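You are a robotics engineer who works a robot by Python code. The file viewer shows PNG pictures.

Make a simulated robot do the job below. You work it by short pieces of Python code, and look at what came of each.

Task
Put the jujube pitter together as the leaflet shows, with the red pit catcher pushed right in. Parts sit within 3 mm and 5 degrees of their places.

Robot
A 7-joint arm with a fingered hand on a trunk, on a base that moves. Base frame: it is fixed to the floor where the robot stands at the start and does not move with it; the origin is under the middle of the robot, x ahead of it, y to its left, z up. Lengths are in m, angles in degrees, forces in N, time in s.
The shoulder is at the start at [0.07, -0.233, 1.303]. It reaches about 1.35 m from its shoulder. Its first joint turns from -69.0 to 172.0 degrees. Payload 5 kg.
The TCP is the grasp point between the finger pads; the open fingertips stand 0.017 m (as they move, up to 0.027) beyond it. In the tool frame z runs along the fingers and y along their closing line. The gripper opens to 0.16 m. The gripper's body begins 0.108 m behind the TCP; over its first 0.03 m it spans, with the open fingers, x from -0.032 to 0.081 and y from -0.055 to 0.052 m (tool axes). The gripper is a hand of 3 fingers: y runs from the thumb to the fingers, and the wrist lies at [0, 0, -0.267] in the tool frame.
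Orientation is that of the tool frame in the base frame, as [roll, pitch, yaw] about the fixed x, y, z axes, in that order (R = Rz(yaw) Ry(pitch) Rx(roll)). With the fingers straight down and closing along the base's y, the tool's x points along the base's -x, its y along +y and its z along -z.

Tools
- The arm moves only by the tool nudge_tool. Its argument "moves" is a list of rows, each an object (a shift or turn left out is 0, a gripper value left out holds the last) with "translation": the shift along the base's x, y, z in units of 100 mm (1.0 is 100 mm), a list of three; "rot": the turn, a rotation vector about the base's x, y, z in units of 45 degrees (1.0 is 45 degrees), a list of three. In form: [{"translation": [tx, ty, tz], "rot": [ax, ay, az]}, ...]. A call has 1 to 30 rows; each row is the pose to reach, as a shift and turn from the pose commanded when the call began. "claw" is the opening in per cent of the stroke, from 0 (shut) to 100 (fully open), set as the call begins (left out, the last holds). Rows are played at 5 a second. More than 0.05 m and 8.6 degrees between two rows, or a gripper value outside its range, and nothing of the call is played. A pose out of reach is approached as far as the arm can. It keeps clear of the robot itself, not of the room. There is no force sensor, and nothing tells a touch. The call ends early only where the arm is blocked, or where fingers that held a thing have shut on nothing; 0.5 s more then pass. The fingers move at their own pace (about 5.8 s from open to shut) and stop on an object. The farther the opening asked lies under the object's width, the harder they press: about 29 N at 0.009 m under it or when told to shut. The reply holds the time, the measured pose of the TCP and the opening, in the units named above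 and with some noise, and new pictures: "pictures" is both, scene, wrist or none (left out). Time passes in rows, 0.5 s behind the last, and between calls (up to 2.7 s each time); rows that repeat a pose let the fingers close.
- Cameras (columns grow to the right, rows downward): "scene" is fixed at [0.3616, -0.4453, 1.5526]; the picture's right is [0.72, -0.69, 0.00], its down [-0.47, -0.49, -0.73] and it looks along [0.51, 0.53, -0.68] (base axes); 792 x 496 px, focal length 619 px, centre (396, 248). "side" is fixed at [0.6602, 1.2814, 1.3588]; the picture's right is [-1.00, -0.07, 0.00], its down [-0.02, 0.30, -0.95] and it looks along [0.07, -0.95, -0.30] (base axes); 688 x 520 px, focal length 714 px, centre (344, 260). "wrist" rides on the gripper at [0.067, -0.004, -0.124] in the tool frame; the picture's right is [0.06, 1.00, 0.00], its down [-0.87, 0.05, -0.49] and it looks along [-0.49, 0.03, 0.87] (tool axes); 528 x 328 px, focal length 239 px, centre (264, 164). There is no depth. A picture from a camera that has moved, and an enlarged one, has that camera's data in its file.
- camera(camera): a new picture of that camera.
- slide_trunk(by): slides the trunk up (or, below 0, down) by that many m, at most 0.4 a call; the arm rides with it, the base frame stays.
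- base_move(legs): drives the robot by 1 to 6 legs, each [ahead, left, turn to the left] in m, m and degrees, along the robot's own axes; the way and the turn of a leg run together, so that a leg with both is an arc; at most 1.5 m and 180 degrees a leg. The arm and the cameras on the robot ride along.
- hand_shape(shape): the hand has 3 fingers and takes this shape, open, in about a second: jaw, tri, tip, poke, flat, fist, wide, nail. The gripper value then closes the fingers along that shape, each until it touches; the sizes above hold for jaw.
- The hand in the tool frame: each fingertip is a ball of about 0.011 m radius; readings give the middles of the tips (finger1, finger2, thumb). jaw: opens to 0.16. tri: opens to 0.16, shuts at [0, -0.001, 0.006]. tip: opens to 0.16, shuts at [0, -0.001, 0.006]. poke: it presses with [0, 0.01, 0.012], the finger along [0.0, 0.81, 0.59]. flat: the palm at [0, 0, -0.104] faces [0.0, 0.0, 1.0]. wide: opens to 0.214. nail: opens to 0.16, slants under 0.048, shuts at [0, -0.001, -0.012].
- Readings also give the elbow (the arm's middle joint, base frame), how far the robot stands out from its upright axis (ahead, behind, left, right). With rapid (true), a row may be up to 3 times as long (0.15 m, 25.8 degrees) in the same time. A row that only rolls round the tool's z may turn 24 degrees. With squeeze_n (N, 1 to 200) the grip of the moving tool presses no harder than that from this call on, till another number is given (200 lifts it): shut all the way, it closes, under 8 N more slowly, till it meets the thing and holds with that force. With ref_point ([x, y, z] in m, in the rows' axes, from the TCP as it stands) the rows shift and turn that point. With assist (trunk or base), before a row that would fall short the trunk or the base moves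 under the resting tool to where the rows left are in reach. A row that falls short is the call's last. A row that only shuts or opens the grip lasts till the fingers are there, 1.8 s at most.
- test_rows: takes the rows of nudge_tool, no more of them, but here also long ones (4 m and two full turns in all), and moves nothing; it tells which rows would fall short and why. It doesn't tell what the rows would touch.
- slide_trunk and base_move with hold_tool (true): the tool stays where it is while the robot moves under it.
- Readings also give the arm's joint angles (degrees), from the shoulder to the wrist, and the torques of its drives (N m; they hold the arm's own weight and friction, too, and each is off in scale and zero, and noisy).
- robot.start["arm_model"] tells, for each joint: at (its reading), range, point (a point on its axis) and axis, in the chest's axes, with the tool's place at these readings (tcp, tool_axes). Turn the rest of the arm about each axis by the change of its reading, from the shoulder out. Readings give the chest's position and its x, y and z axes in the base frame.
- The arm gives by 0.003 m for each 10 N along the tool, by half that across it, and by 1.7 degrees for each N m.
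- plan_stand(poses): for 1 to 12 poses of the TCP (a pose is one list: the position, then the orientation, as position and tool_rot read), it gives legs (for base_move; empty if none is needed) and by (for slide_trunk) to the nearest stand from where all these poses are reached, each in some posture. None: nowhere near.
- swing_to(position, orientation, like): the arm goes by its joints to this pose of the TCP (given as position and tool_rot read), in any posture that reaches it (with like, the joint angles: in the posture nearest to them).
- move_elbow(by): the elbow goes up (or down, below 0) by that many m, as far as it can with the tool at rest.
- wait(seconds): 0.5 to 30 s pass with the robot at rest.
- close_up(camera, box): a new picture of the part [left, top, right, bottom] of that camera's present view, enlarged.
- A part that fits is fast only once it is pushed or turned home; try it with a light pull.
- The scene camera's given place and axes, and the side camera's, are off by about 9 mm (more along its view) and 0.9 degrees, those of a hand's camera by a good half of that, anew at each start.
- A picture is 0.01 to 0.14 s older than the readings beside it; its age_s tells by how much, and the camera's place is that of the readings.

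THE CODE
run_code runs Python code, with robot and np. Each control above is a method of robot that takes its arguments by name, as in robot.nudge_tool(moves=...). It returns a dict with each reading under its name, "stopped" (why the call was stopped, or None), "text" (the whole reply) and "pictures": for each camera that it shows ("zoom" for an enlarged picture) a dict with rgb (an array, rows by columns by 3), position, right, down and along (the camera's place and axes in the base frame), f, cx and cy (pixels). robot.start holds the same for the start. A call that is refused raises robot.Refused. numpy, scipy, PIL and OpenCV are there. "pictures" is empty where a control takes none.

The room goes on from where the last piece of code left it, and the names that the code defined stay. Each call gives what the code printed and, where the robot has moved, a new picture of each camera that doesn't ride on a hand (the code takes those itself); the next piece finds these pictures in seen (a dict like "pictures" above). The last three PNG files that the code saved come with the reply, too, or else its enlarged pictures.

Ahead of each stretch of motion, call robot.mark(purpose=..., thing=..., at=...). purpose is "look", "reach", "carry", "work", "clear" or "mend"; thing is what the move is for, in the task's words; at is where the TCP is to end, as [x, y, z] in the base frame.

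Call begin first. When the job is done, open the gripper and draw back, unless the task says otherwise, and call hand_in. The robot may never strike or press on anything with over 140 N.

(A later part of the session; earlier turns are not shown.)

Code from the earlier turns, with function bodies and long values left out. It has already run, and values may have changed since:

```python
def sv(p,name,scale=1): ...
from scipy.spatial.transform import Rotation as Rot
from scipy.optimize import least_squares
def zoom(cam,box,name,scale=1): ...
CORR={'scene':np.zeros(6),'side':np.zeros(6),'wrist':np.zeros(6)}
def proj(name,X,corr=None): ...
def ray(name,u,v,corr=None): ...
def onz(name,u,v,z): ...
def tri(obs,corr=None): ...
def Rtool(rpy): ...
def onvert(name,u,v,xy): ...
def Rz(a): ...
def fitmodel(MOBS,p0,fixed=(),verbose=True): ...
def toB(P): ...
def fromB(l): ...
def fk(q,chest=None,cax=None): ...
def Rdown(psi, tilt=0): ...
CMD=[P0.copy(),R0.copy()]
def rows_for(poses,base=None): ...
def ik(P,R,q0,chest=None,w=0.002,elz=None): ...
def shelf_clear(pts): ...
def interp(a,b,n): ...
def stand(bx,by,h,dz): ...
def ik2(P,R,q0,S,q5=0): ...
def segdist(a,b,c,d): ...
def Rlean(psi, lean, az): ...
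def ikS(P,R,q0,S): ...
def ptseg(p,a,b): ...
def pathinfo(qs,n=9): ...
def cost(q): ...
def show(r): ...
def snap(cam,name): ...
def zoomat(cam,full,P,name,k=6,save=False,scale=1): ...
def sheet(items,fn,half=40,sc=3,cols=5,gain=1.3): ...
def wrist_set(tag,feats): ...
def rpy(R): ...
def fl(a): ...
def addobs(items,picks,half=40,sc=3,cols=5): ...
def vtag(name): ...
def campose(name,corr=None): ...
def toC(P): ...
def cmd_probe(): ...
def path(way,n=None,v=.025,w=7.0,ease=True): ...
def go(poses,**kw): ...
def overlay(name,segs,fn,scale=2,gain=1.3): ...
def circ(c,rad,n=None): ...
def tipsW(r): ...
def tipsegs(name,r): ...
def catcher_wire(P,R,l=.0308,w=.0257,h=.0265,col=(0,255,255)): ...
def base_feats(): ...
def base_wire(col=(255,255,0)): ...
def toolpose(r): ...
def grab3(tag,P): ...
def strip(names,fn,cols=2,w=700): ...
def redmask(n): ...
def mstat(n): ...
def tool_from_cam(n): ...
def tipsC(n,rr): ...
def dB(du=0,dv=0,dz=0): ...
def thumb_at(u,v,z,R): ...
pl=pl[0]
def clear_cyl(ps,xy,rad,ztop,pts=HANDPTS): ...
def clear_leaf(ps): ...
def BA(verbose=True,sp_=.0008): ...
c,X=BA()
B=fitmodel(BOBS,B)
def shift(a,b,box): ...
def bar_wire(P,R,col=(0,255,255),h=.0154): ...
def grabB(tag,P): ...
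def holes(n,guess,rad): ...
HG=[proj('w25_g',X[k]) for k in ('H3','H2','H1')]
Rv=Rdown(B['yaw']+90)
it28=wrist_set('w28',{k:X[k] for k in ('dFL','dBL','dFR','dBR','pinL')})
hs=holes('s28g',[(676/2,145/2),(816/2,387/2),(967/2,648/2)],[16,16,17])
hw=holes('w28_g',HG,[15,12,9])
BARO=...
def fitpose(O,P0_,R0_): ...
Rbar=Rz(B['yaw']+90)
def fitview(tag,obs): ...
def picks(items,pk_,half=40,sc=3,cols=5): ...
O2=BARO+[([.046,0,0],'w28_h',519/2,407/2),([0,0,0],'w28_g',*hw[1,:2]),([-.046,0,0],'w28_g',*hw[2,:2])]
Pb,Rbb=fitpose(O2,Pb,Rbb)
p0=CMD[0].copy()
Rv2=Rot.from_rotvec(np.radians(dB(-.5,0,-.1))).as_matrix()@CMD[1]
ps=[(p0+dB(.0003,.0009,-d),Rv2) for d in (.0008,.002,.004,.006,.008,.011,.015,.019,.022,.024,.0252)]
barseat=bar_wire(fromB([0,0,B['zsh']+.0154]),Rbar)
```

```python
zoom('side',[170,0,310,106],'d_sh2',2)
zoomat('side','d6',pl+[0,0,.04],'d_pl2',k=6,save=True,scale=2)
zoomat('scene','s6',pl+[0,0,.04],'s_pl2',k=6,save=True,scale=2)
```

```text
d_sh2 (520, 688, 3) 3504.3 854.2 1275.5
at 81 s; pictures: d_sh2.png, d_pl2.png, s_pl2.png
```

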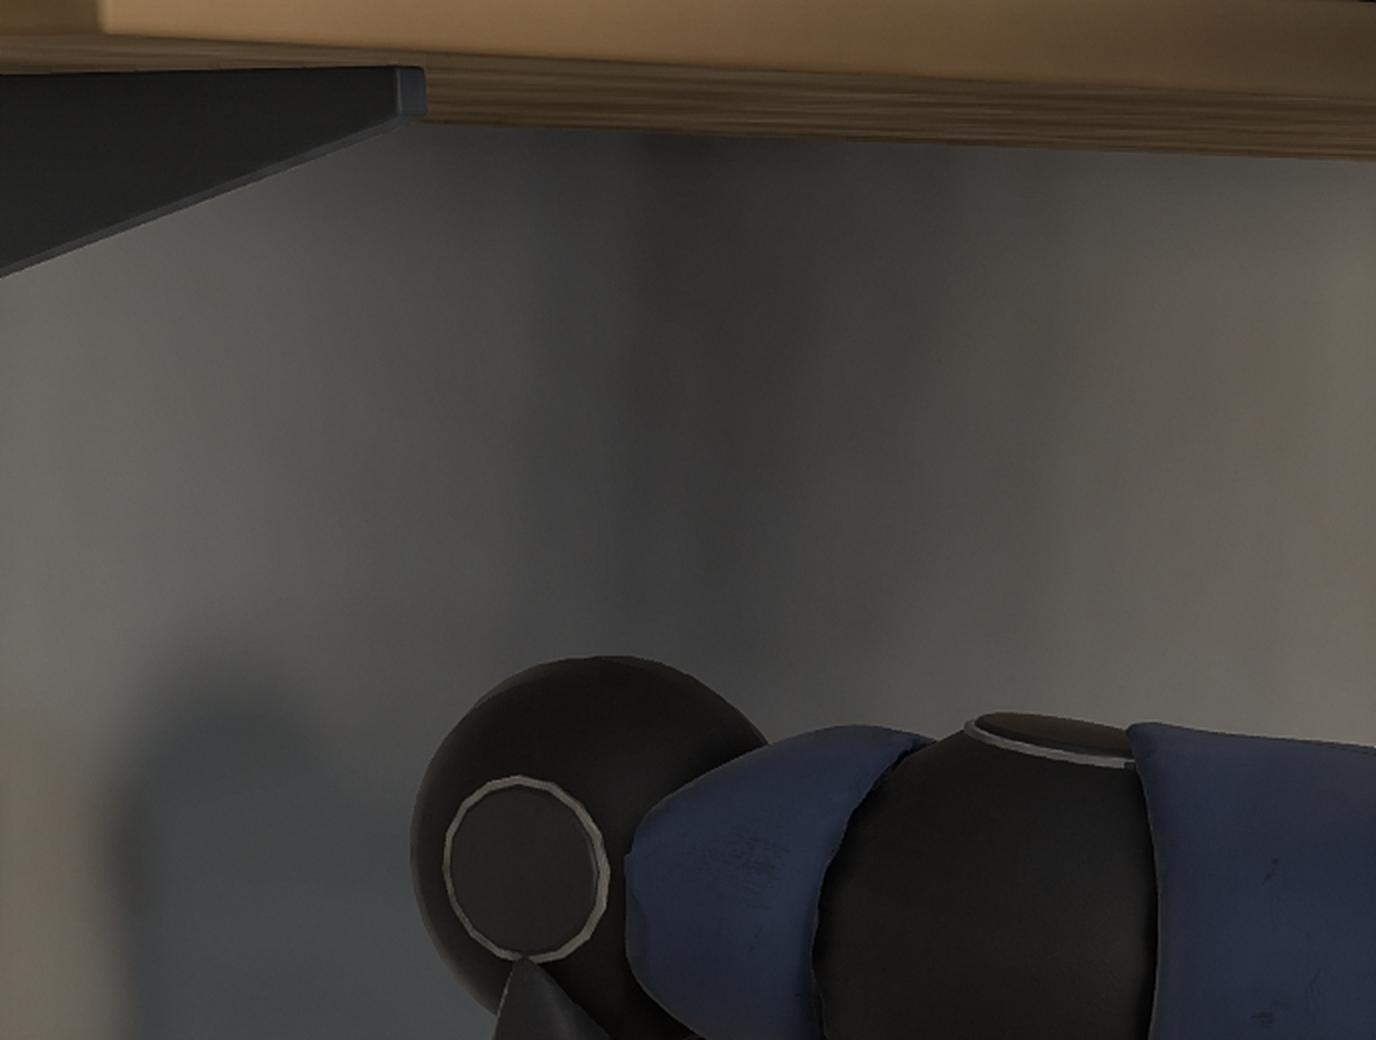

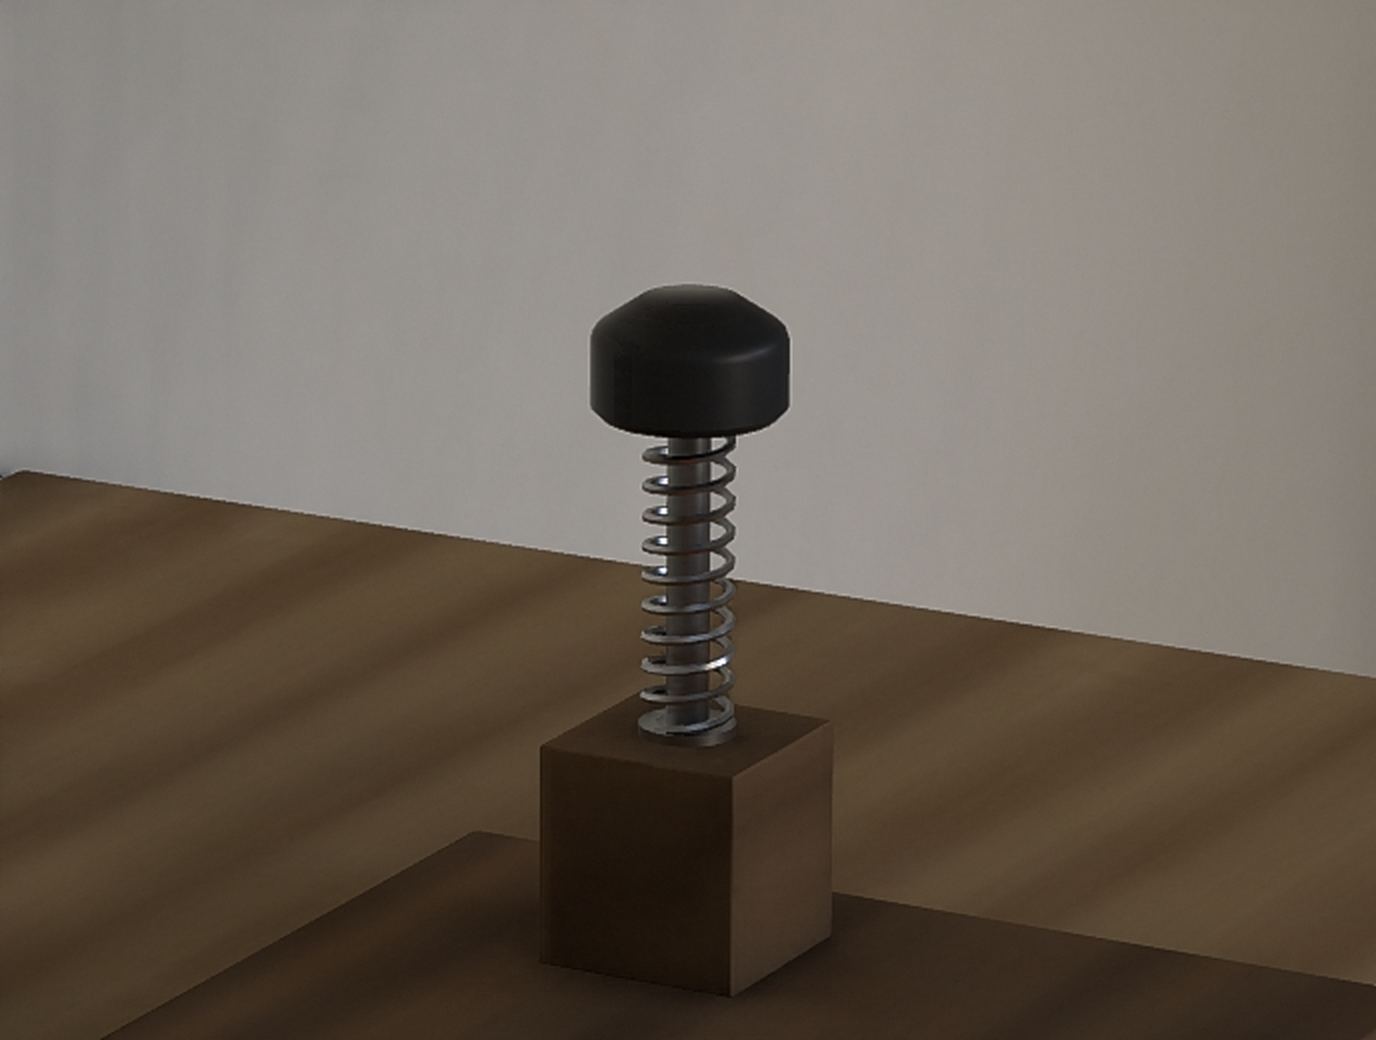

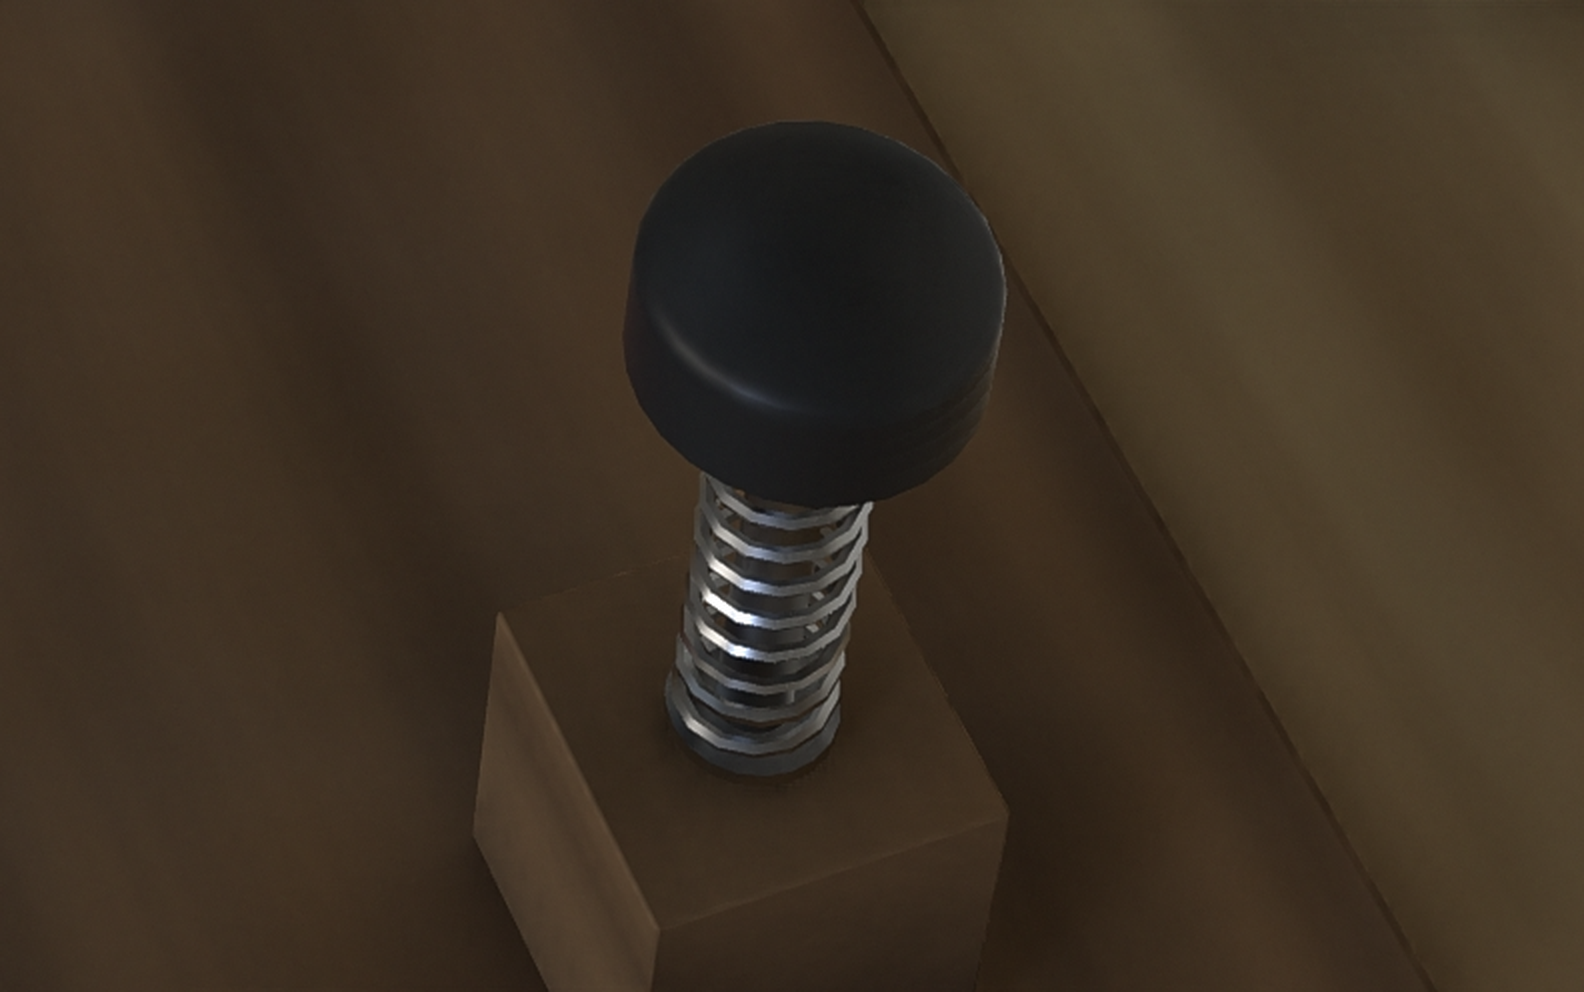

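```python
o,d1=ray('s_shelf',162,0);_,d2=ray('s_shelf',792,361);n=np.cross(d1,d2)
for uv in [(700,62),(1000,81),(1370,100)]:
    o2,d=ray('d_sh2',uv[0]/2,uv[1]/2);print('shelf edge',o2+d*np.dot(o-o2,n)/np.dot(d,n))
Wr=CMD[0]+CMD[1]@[0,0,-.267];print('wrist',Wr,'ball top',onvert('d_sh2',607/2,656/2,Wr))
print('bracket tip',onz('d_sh2',410/2,67/2,1.406))
kn=tri([('s_pl2',815/2,312/2),('d_pl2',690/2,370/2)]);print('knob',kn);kn=kn[0]
print('cyl',onvert('d_pl2',690/2,337/2,kn),onvert('d_pl2',690/2,403/2,kn),'washer bottom',onvert('d_pl2',687/2,732/2,kn))
TILT=23
Rq=Rdown(-10,-TILT);GP=np.array([0,.0025,.0056])
qk=kn+[0,0,-.0015]-Rq@GP;print(qk)
hov=fromB([0,0,0])+[0,0,.9921+.039+.004]+(qk-np.r_[kn[:2],.8922])
print('hover',hov,'wrist top',(hov+Rq@[0,0,-.267])+[0,0,.038])
p0=CMD[0].copy()
way=[(p0+[0,0,.018],Rv2),(p0+dB(-.02,0,.028),Rv),(p0+dB(-.07,-.008,.029),Rlean(48,4,170)),(np.array([.80,-.15,1.018]),Rlean(12,17,170)),(qk+[0,.004,.04],Rq),(qk+[-.003,0,.018],Rq),(qk,Rq)]
ps=[tuple(CMD)]*2+path(way,n=28)
print(robot.test_rows(moves=rows_for(ps))['text'])
print(robot.test_rows(moves=rows_for(ps[::2]+[(qk,Rq),(qk+[0,0,.05],Rq),(hov+dB(-.06,-.01,0),Rq),(hov,Rq),(hov-[0,0,.043],Rq)]))['text'])
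print('knob',clear_cyl(ps[:-4],kn,.0185,.975),max(np.degrees(Rot.from_matrix(a[1]@b[1].T).magnitude()) for a,b in zip(ps[1:],ps[:-1])))
```

```text
shelf edge [0.9156 0.0698 1.4052]
shelf edge [ 0.8794 -0.0104  1.4048]
shelf edge [ 0.8275 -0.1222  1.4049]
wrist [ 0.98   -0.1184  1.2613] ball top (np.float64(1.3027369274828169), np.float64(0.000686717697276998))
bracket tip [0.9731 0.0356 1.406 ]
knob (array([ 0.7345, -0.2065,  0.9612]), array([0., 0.]))
cyl (np.float64(0.9673050000167804), np.float64(9.750299399482916e-06)) (np.float64(0.9549828817534842), np.float64(5.676966135550324e-05)) washer bottom (np.float64(0.8926656904274799), np.float64(0.00025419195109268304))
[ 0.7328 -0.2037  0.9648]
hover [ 0.9762 -0.1181  1.1077] wrist top [ 0.8735 -0.1     1.3915]
every row is in reach
fingertips at the last pose, as now bent (base frame): [[0.745, -0.227, 0.965], [0.718, -0.223, 0.953], [0.739, -0.18, 0.961]]
every row is in reach
fingertips at the last pose, as now bent (base frame): [[0.988, -0.142, 1.065], [0.961, -0.137, 1.053], [0.982, -0.094, 1.061]]
knob (np.float64(0.0133), 24, [-0.015, 0.042, 0.006]) 3.7212364800585256
at 81 s; pictures: scene, side
```

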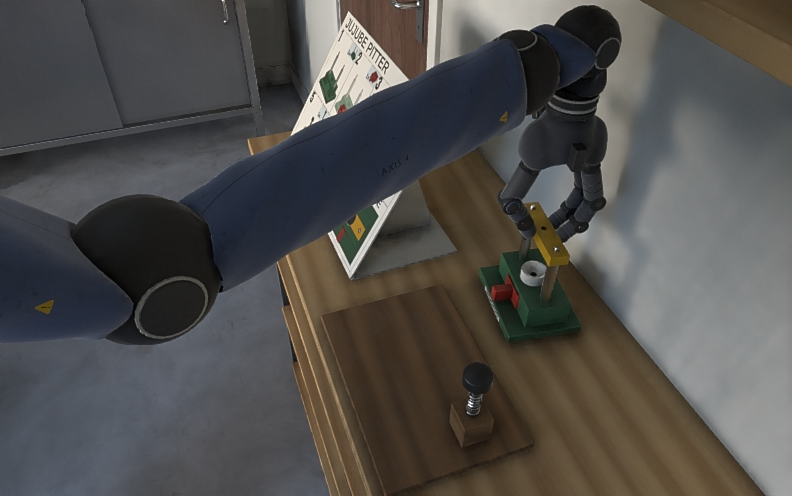

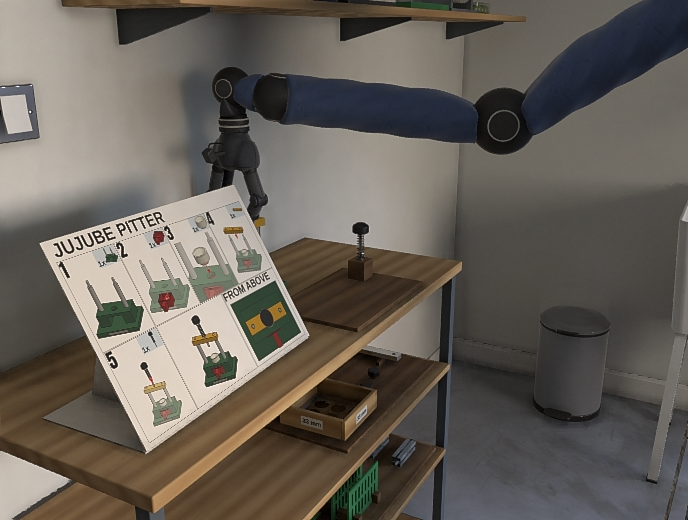

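```python
TILT=25
Rq=Rdown(-12,-TILT);qk=kn+[0,0,-.0015]-Rq@GP
way=[(p0+[0,0,.018],Rv2),(p0+dB(-.02,0,.028),Rv),(p0+dB(-.07,-.008,.029),Rlean(48,4,168)),(np.array([.80,-.15,1.018]),Rlean(12,18,168)),(qk+[0,.004,.04],Rq),(qk+[-.003,0,.018],Rq),(qk,Rq)]
ps=[tuple(CMD)]*2+path(way,n=26)
robot.mark(purpose='reach',thing='plunger',at=fl(qk))
r=go(ps,claw=30)
grab3('30',kn-[0,0,.02]);strip(['w30_g','s30g','d30g'],'c.png')
zoomat('scene','s6',fromB([0,0,.985]),'s30b',k=6);overlay('s30b',barseat,'a.png',1.7)
print(tipsW(r)-kn)
```

```text
stopped : None
t : 88.0
position : [0.734, -0.2047, 0.9631]
tool_rot : [-179.8, -24.6, -11.9]
width : 0.0486
fingertips : [[0.015, 0.0347, 0.0056], [-0.0143, 0.0339, 0.0055], [-0.0002, -0.0361, 0.0053]]
joint angles : [15.4, 2.5, -6.0, 103.3, 38.7, -94.5, 54.8]
joint torques : [30.06, 4.09, 3.45, 14.88, -0.42, 0.85, 0.38]
elbow : [0.1798, -0.0534, 1.0014]
robot x, y, heading : [-0.0059, 0.2543, -15.1]
chest position : [0.0039, 0.2517, 1.5322]
meas-cmd mm [ 1.3 -1.1 -1.6] deg [0.26 0.35 0.18]
w30_g (328, 528, 3) 490.4 251.7 213.2
[[ 0.008  -0.0354  0.003 ]
 [-0.0179 -0.0291 -0.0091]
 [ 0.0089  0.0368 -0.0029]]
at 88 s; pictures: scene, side, w30_g.png, c.png, a.png
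```

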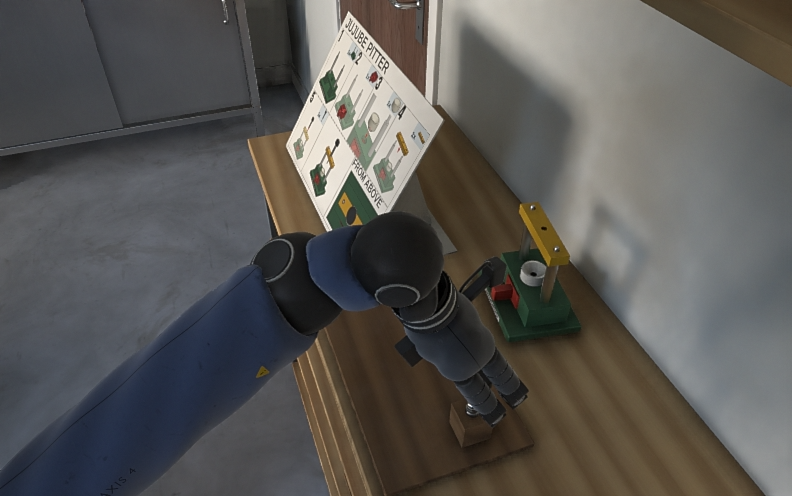

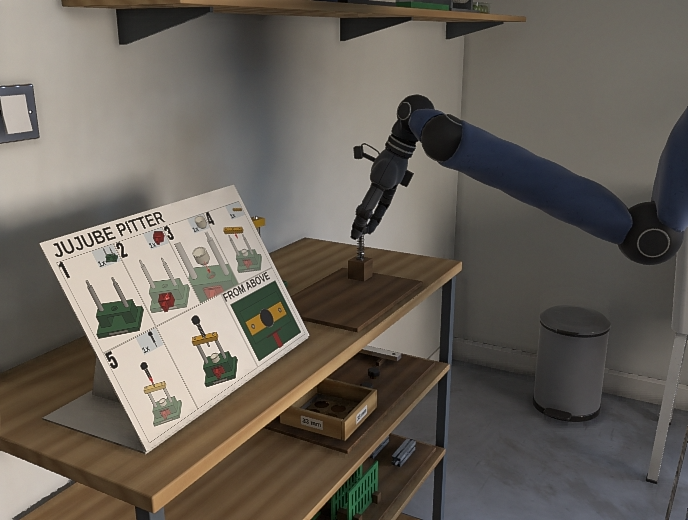

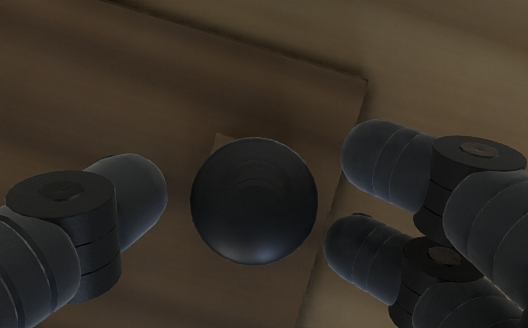

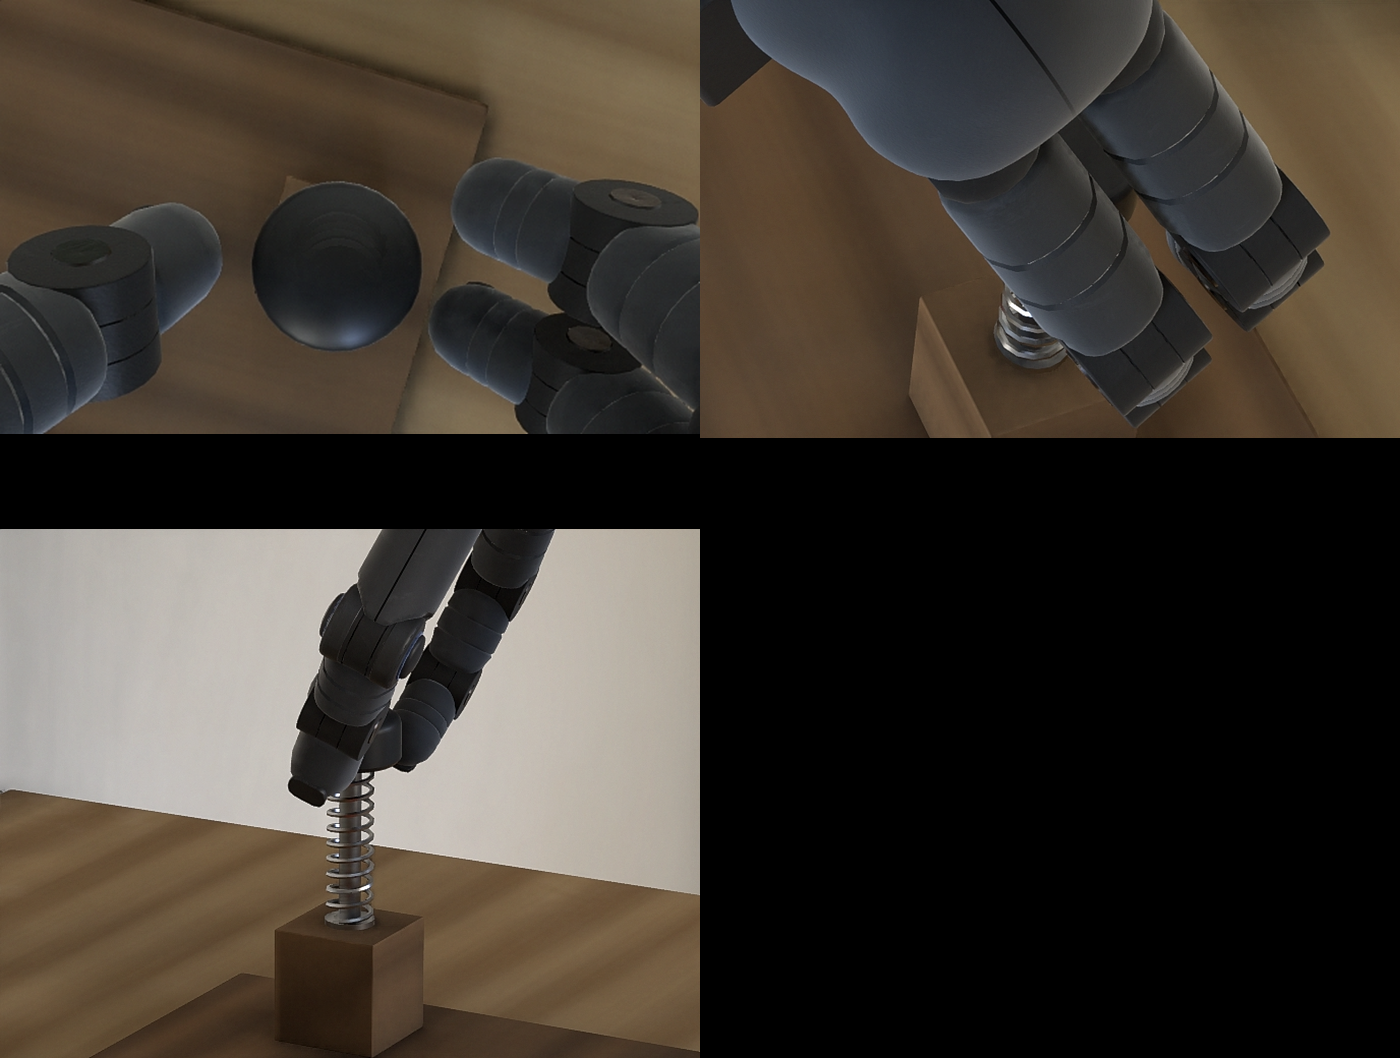

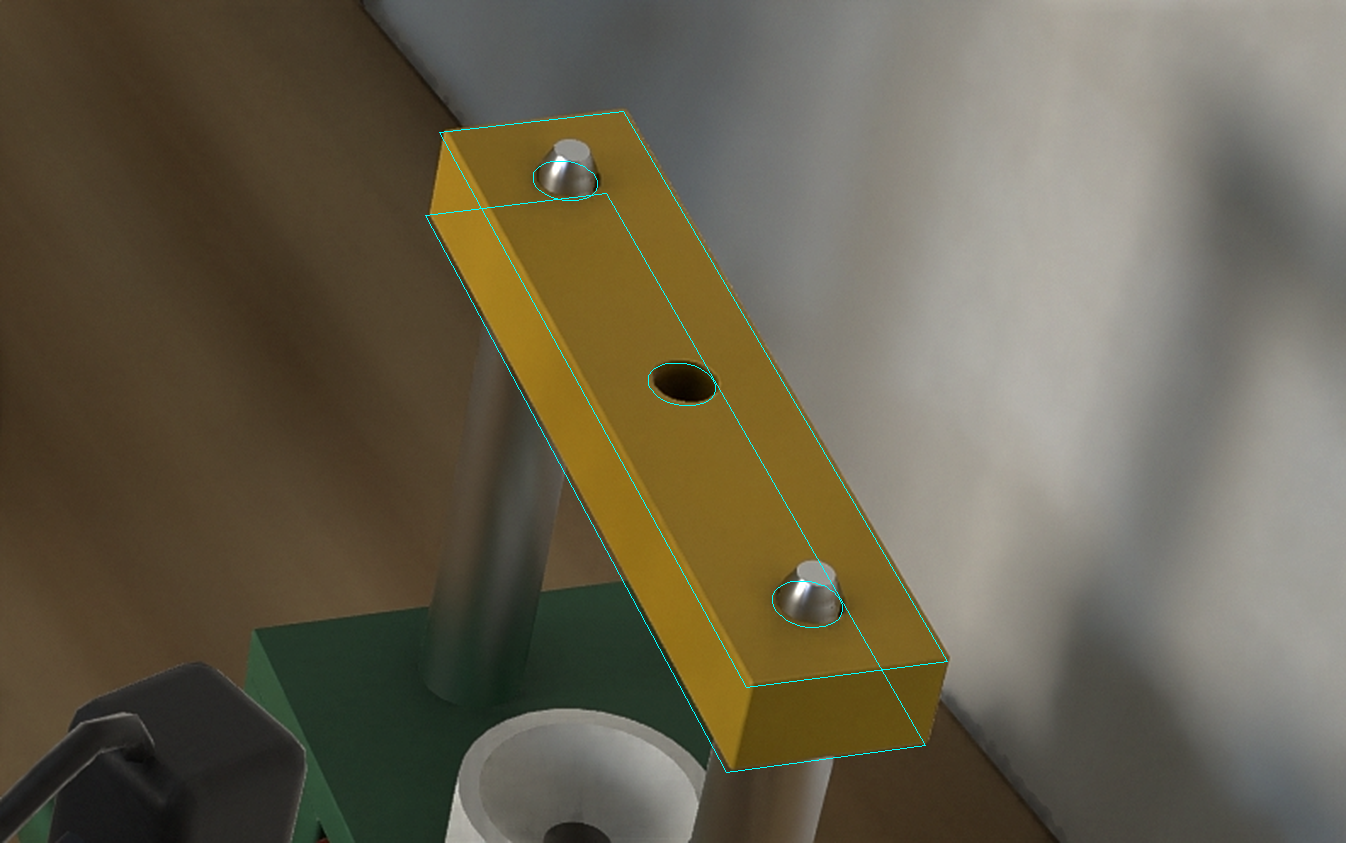

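```python
Pt,Rt=tool_from_cam('w30_g')
o,d=ray('w30_g',254,201);dist=.0183*490.4/63.5
Kc=o+d*dist;print('knob shoulder in tool',Rt.T@(Kc-Pt),'grip point',Rt.T@(Kc-[0,0,.0076]-Pt),GP)
TT=np.array([[.015,.0343,.006],[-.015,.0343,.006],[0,-.0361,.0053]])
tw=CMD[0]+TT@CMD[1].T
zoomat('side','d6',kn,'d30k',k=6)
overlay('d30k',[(circ(t,rr,t-campose('d30k')[0]),(0,255,255)) for t,rr in zip(tw,(.0102,.0102,.0112))]+[(circ(np.r_[kn[:2],z],.0183),(255,255,0)) for z in (.955,.9673)],'a.png',2,1.8)
```

```text
knob shoulder in tool [0.0007 0.0014 0.003 ] grip point [-0.0025  0.0014  0.0099] [0.     0.0025 0.0056]
at 88 s; pictures: a.png
```

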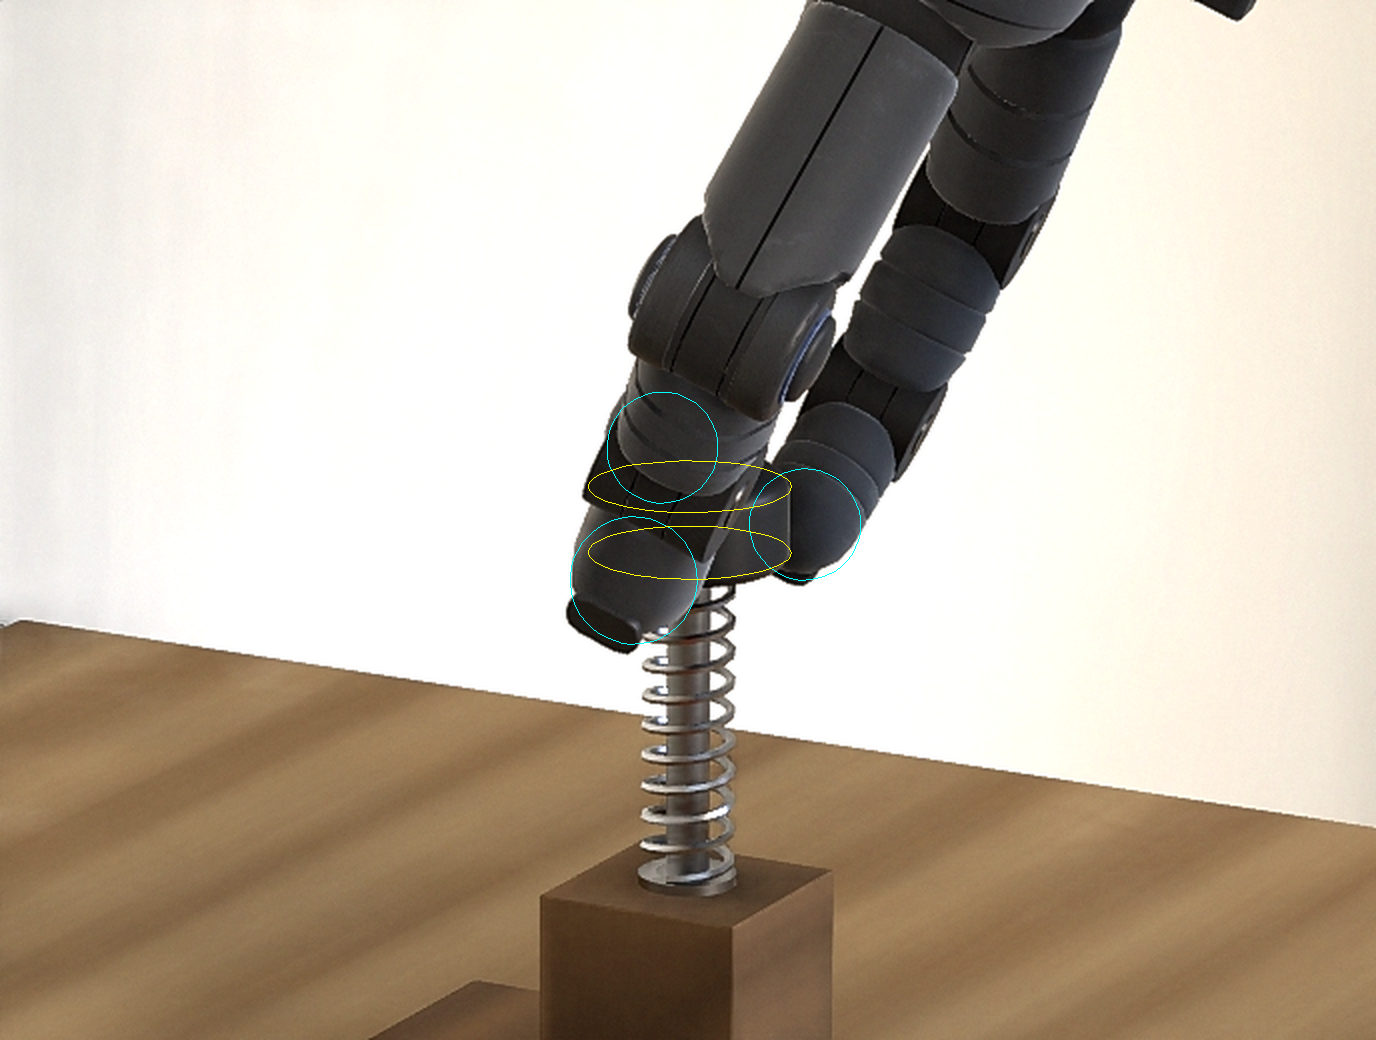

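```python
qk2=qk+[0,0,-.0004]
robot.mark(purpose='reach',thing='plunger',at=fl(qk2))
r=go([(qk2,Rq)],claw=13,squeeze_n=7);grab3('31',kn-[0,0,.02])
robot.mark(purpose='carry',thing='plunger',at=fl(hov-[0,0,.043]))
r=go([(qk2+[0,0,d],Rq) for d in (.003,.008,.013)]);grab3('32',kn-[0,0,.02])
strip(['w31_g','w32_g','s31g','s32g','d31g','d32g'],'a.png')
```

```text
stopped : None
t : 89.1
position : [0.734, -0.2046, 0.9635]
tool_rot : [-179.9, -24.6, -11.8]
width : 0.0286
fingertips : [[0.0155, 0.0226, 0.0069], [-0.0157, 0.0247, 0.0062], [0.0003, -0.0248, 0.0048]]
joint angles : [15.4, 2.6, -6.2, 103.4, 38.8, -94.5, 54.9]
joint torques : [28.51, 3.35, 3.9, 15.06, -0.47, 0.71, 0.21]
elbow : [0.1785, -0.054, 1.0006]
robot x, y, heading : [-0.0059, 0.2543, -15.1]
chest position : [0.0038, 0.2517, 1.5322]
meas-cmd mm [ 1.3 -1.  -0.8] deg [0.17 0.37 0.24]
w31_g (328, 528, 3) 490.4 251.7 213.2
stopped : None
t : 90.2
position : [0.7327, -0.2032, 0.9774]
tool_rot : [-179.9, -24.6, -11.9]
width : 0.0292
fingertips : [[0.0155, 0.0226, 0.0069], [-0.0157, 0.0247, 0.0062], [-0.0005, -0.0249, 0.005]]
joint angles : [15.9, 3.8, -7.3, 104.2, 39.0, -96.0, 56.1]
joint torques : [27.57, 3.72, 4.14, 14.06, -0.51, 0.99, 0.24]
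elbow : [0.1804, -0.0676, 1.0058]
robot x, y, heading : [-0.0059, 0.2543, -15.1]
chest position : [0.0038, 0.2515, 1.5322]
meas-cmd mm [-0.   0.4  0.1] deg [0.17 0.37 0.14]
w32_g (328, 528, 3) 490.4 251.7 213.2
at 90 s; pictures: scene, side, w31_g.png, w32_g.png, a.png
```

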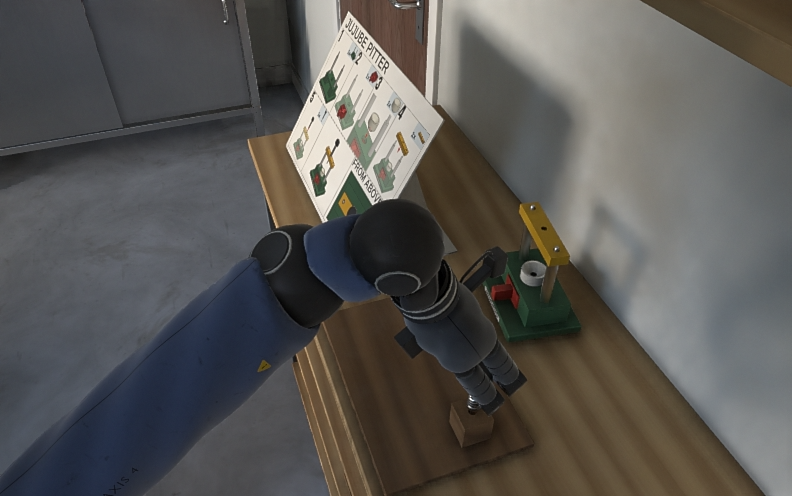

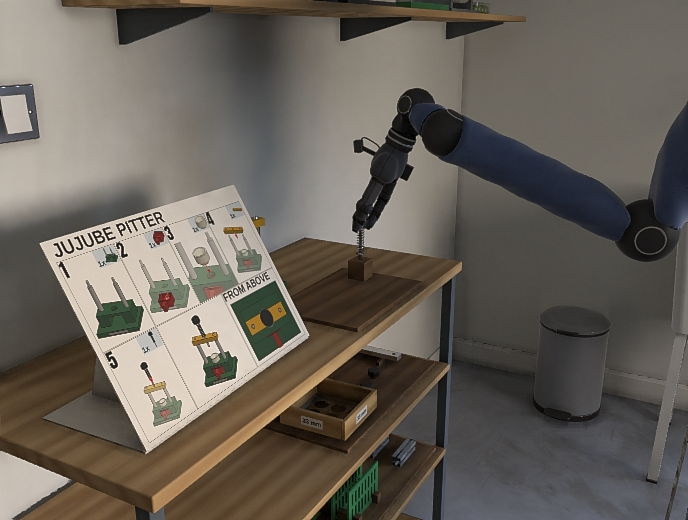

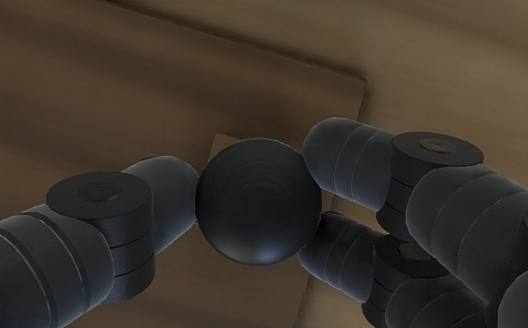

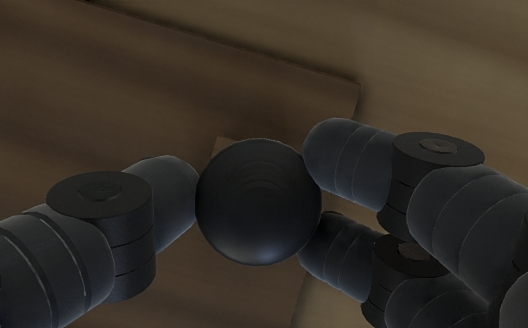

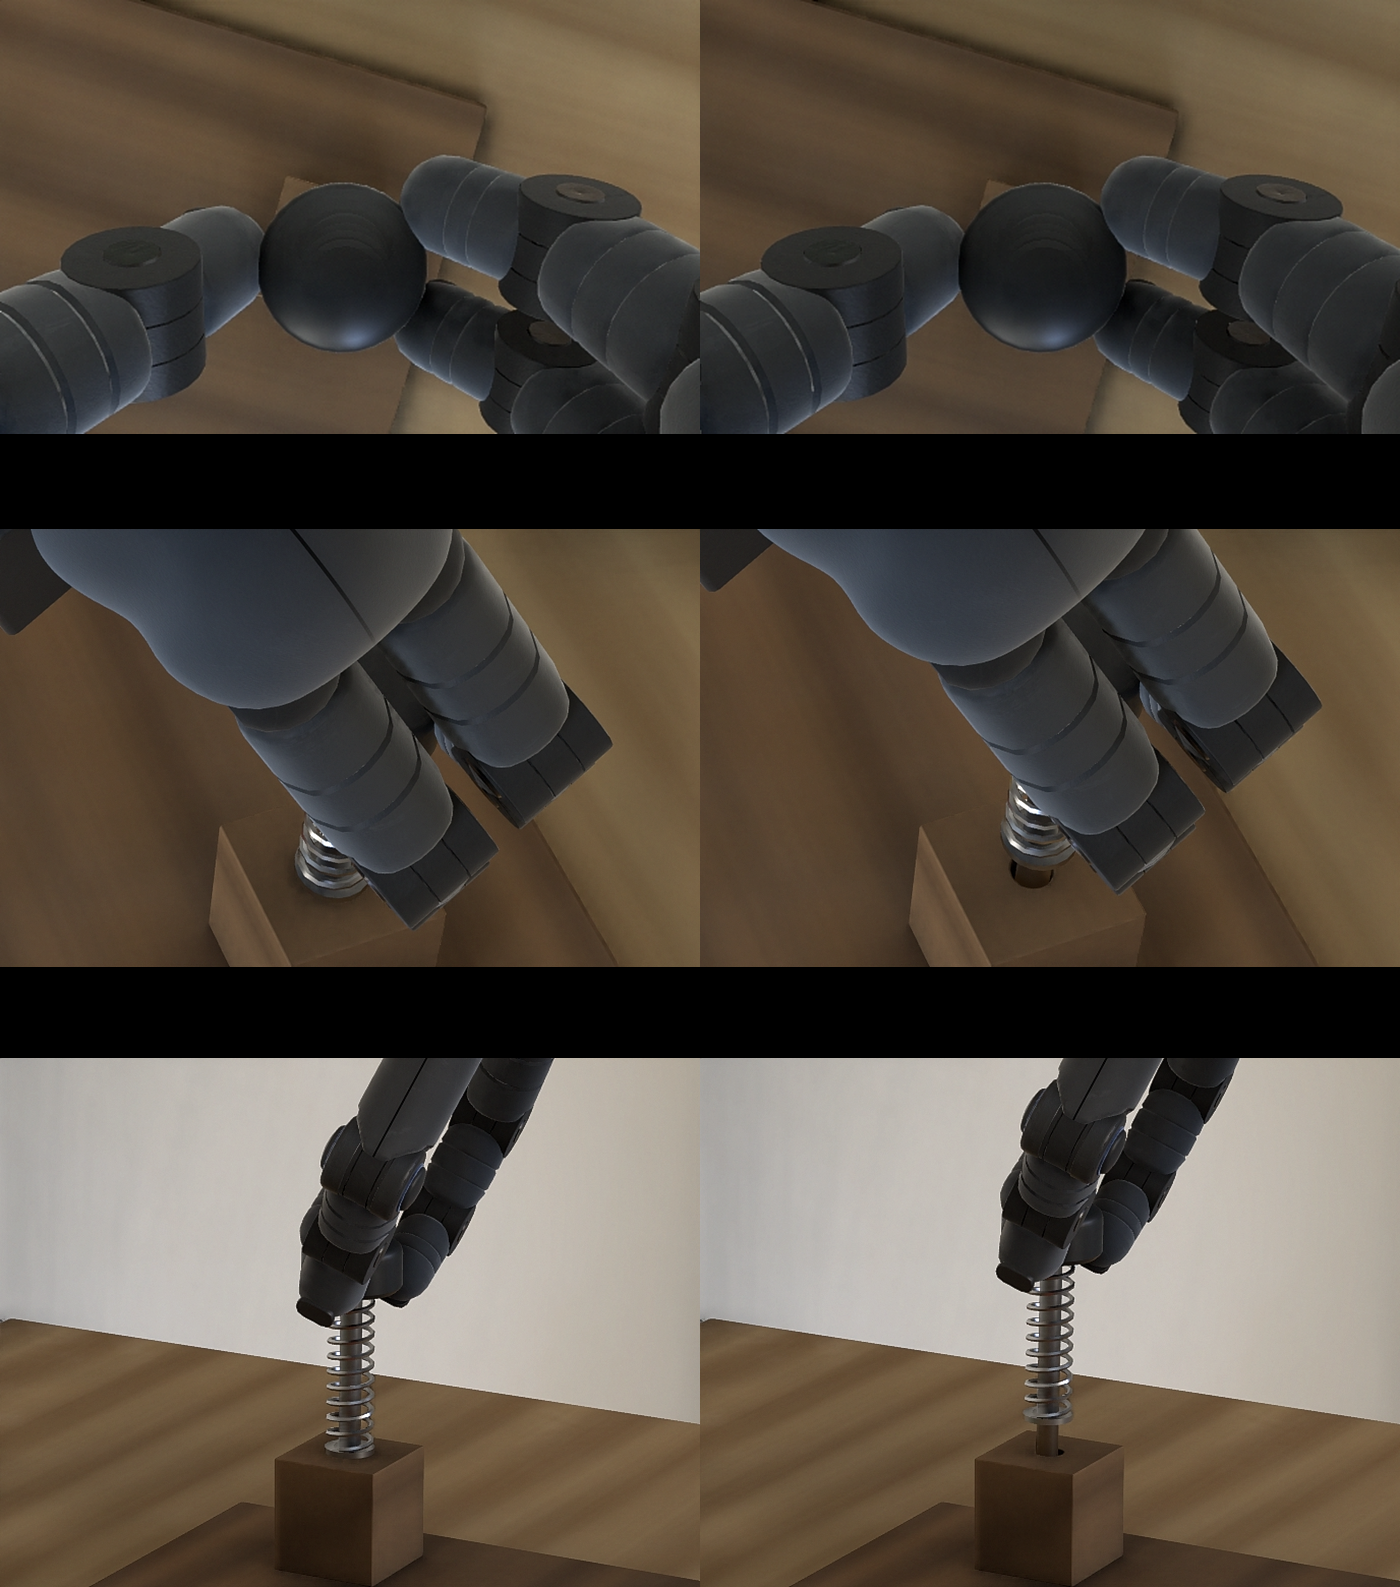

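```python
robot.mark(purpose='carry',thing='plunger',at=fl(hov-[0,0,.043]))
r=go([(qk2+[-.0004,0,d],Rq) for d in (.017,.023,.030,.037,.043,.047,.049)])
zoom('wrist',[160,60,380,220],'w33_g')
zoomat('side','d6',kn-[0,0,.012],'d33g',k=6,save=True,scale=2);zoomat('scene','s6',kn-[0,0,.03],'s33g',k=6,save=True,scale=2)
```

```text
stopped : None
t : 91.9
position : [0.7322, -0.2027, 1.012]
tool_rot : [-180.0, -24.8, -11.8]
width : 0.0292
fingertips : [[0.0155, 0.0226, 0.0069], [-0.0157, 0.0247, 0.0062], [-0.0005, -0.0249, 0.005]]
joint angles : [17.7, 6.7, -9.7, 106.6, 39.0, -100.3, 59.0]
joint torques : [28.9, 5.77, 5.35, 14.53, -0.61, 0.83, 0.21]
elbow : [0.188, -0.098, 1.0136]
robot x, y, heading : [-0.0059, 0.2543, -15.1]
chest position : [0.004, 0.2513, 1.5322]
meas-cmd mm [-0.1  0.9 -1.3] deg [0.04 0.2  0.2 ]
w33_g (328, 528, 3) 490.4 251.7 213.2
at 92 s; pictures: scene, side, w33_g.png, d33g.png, s33g.png
```

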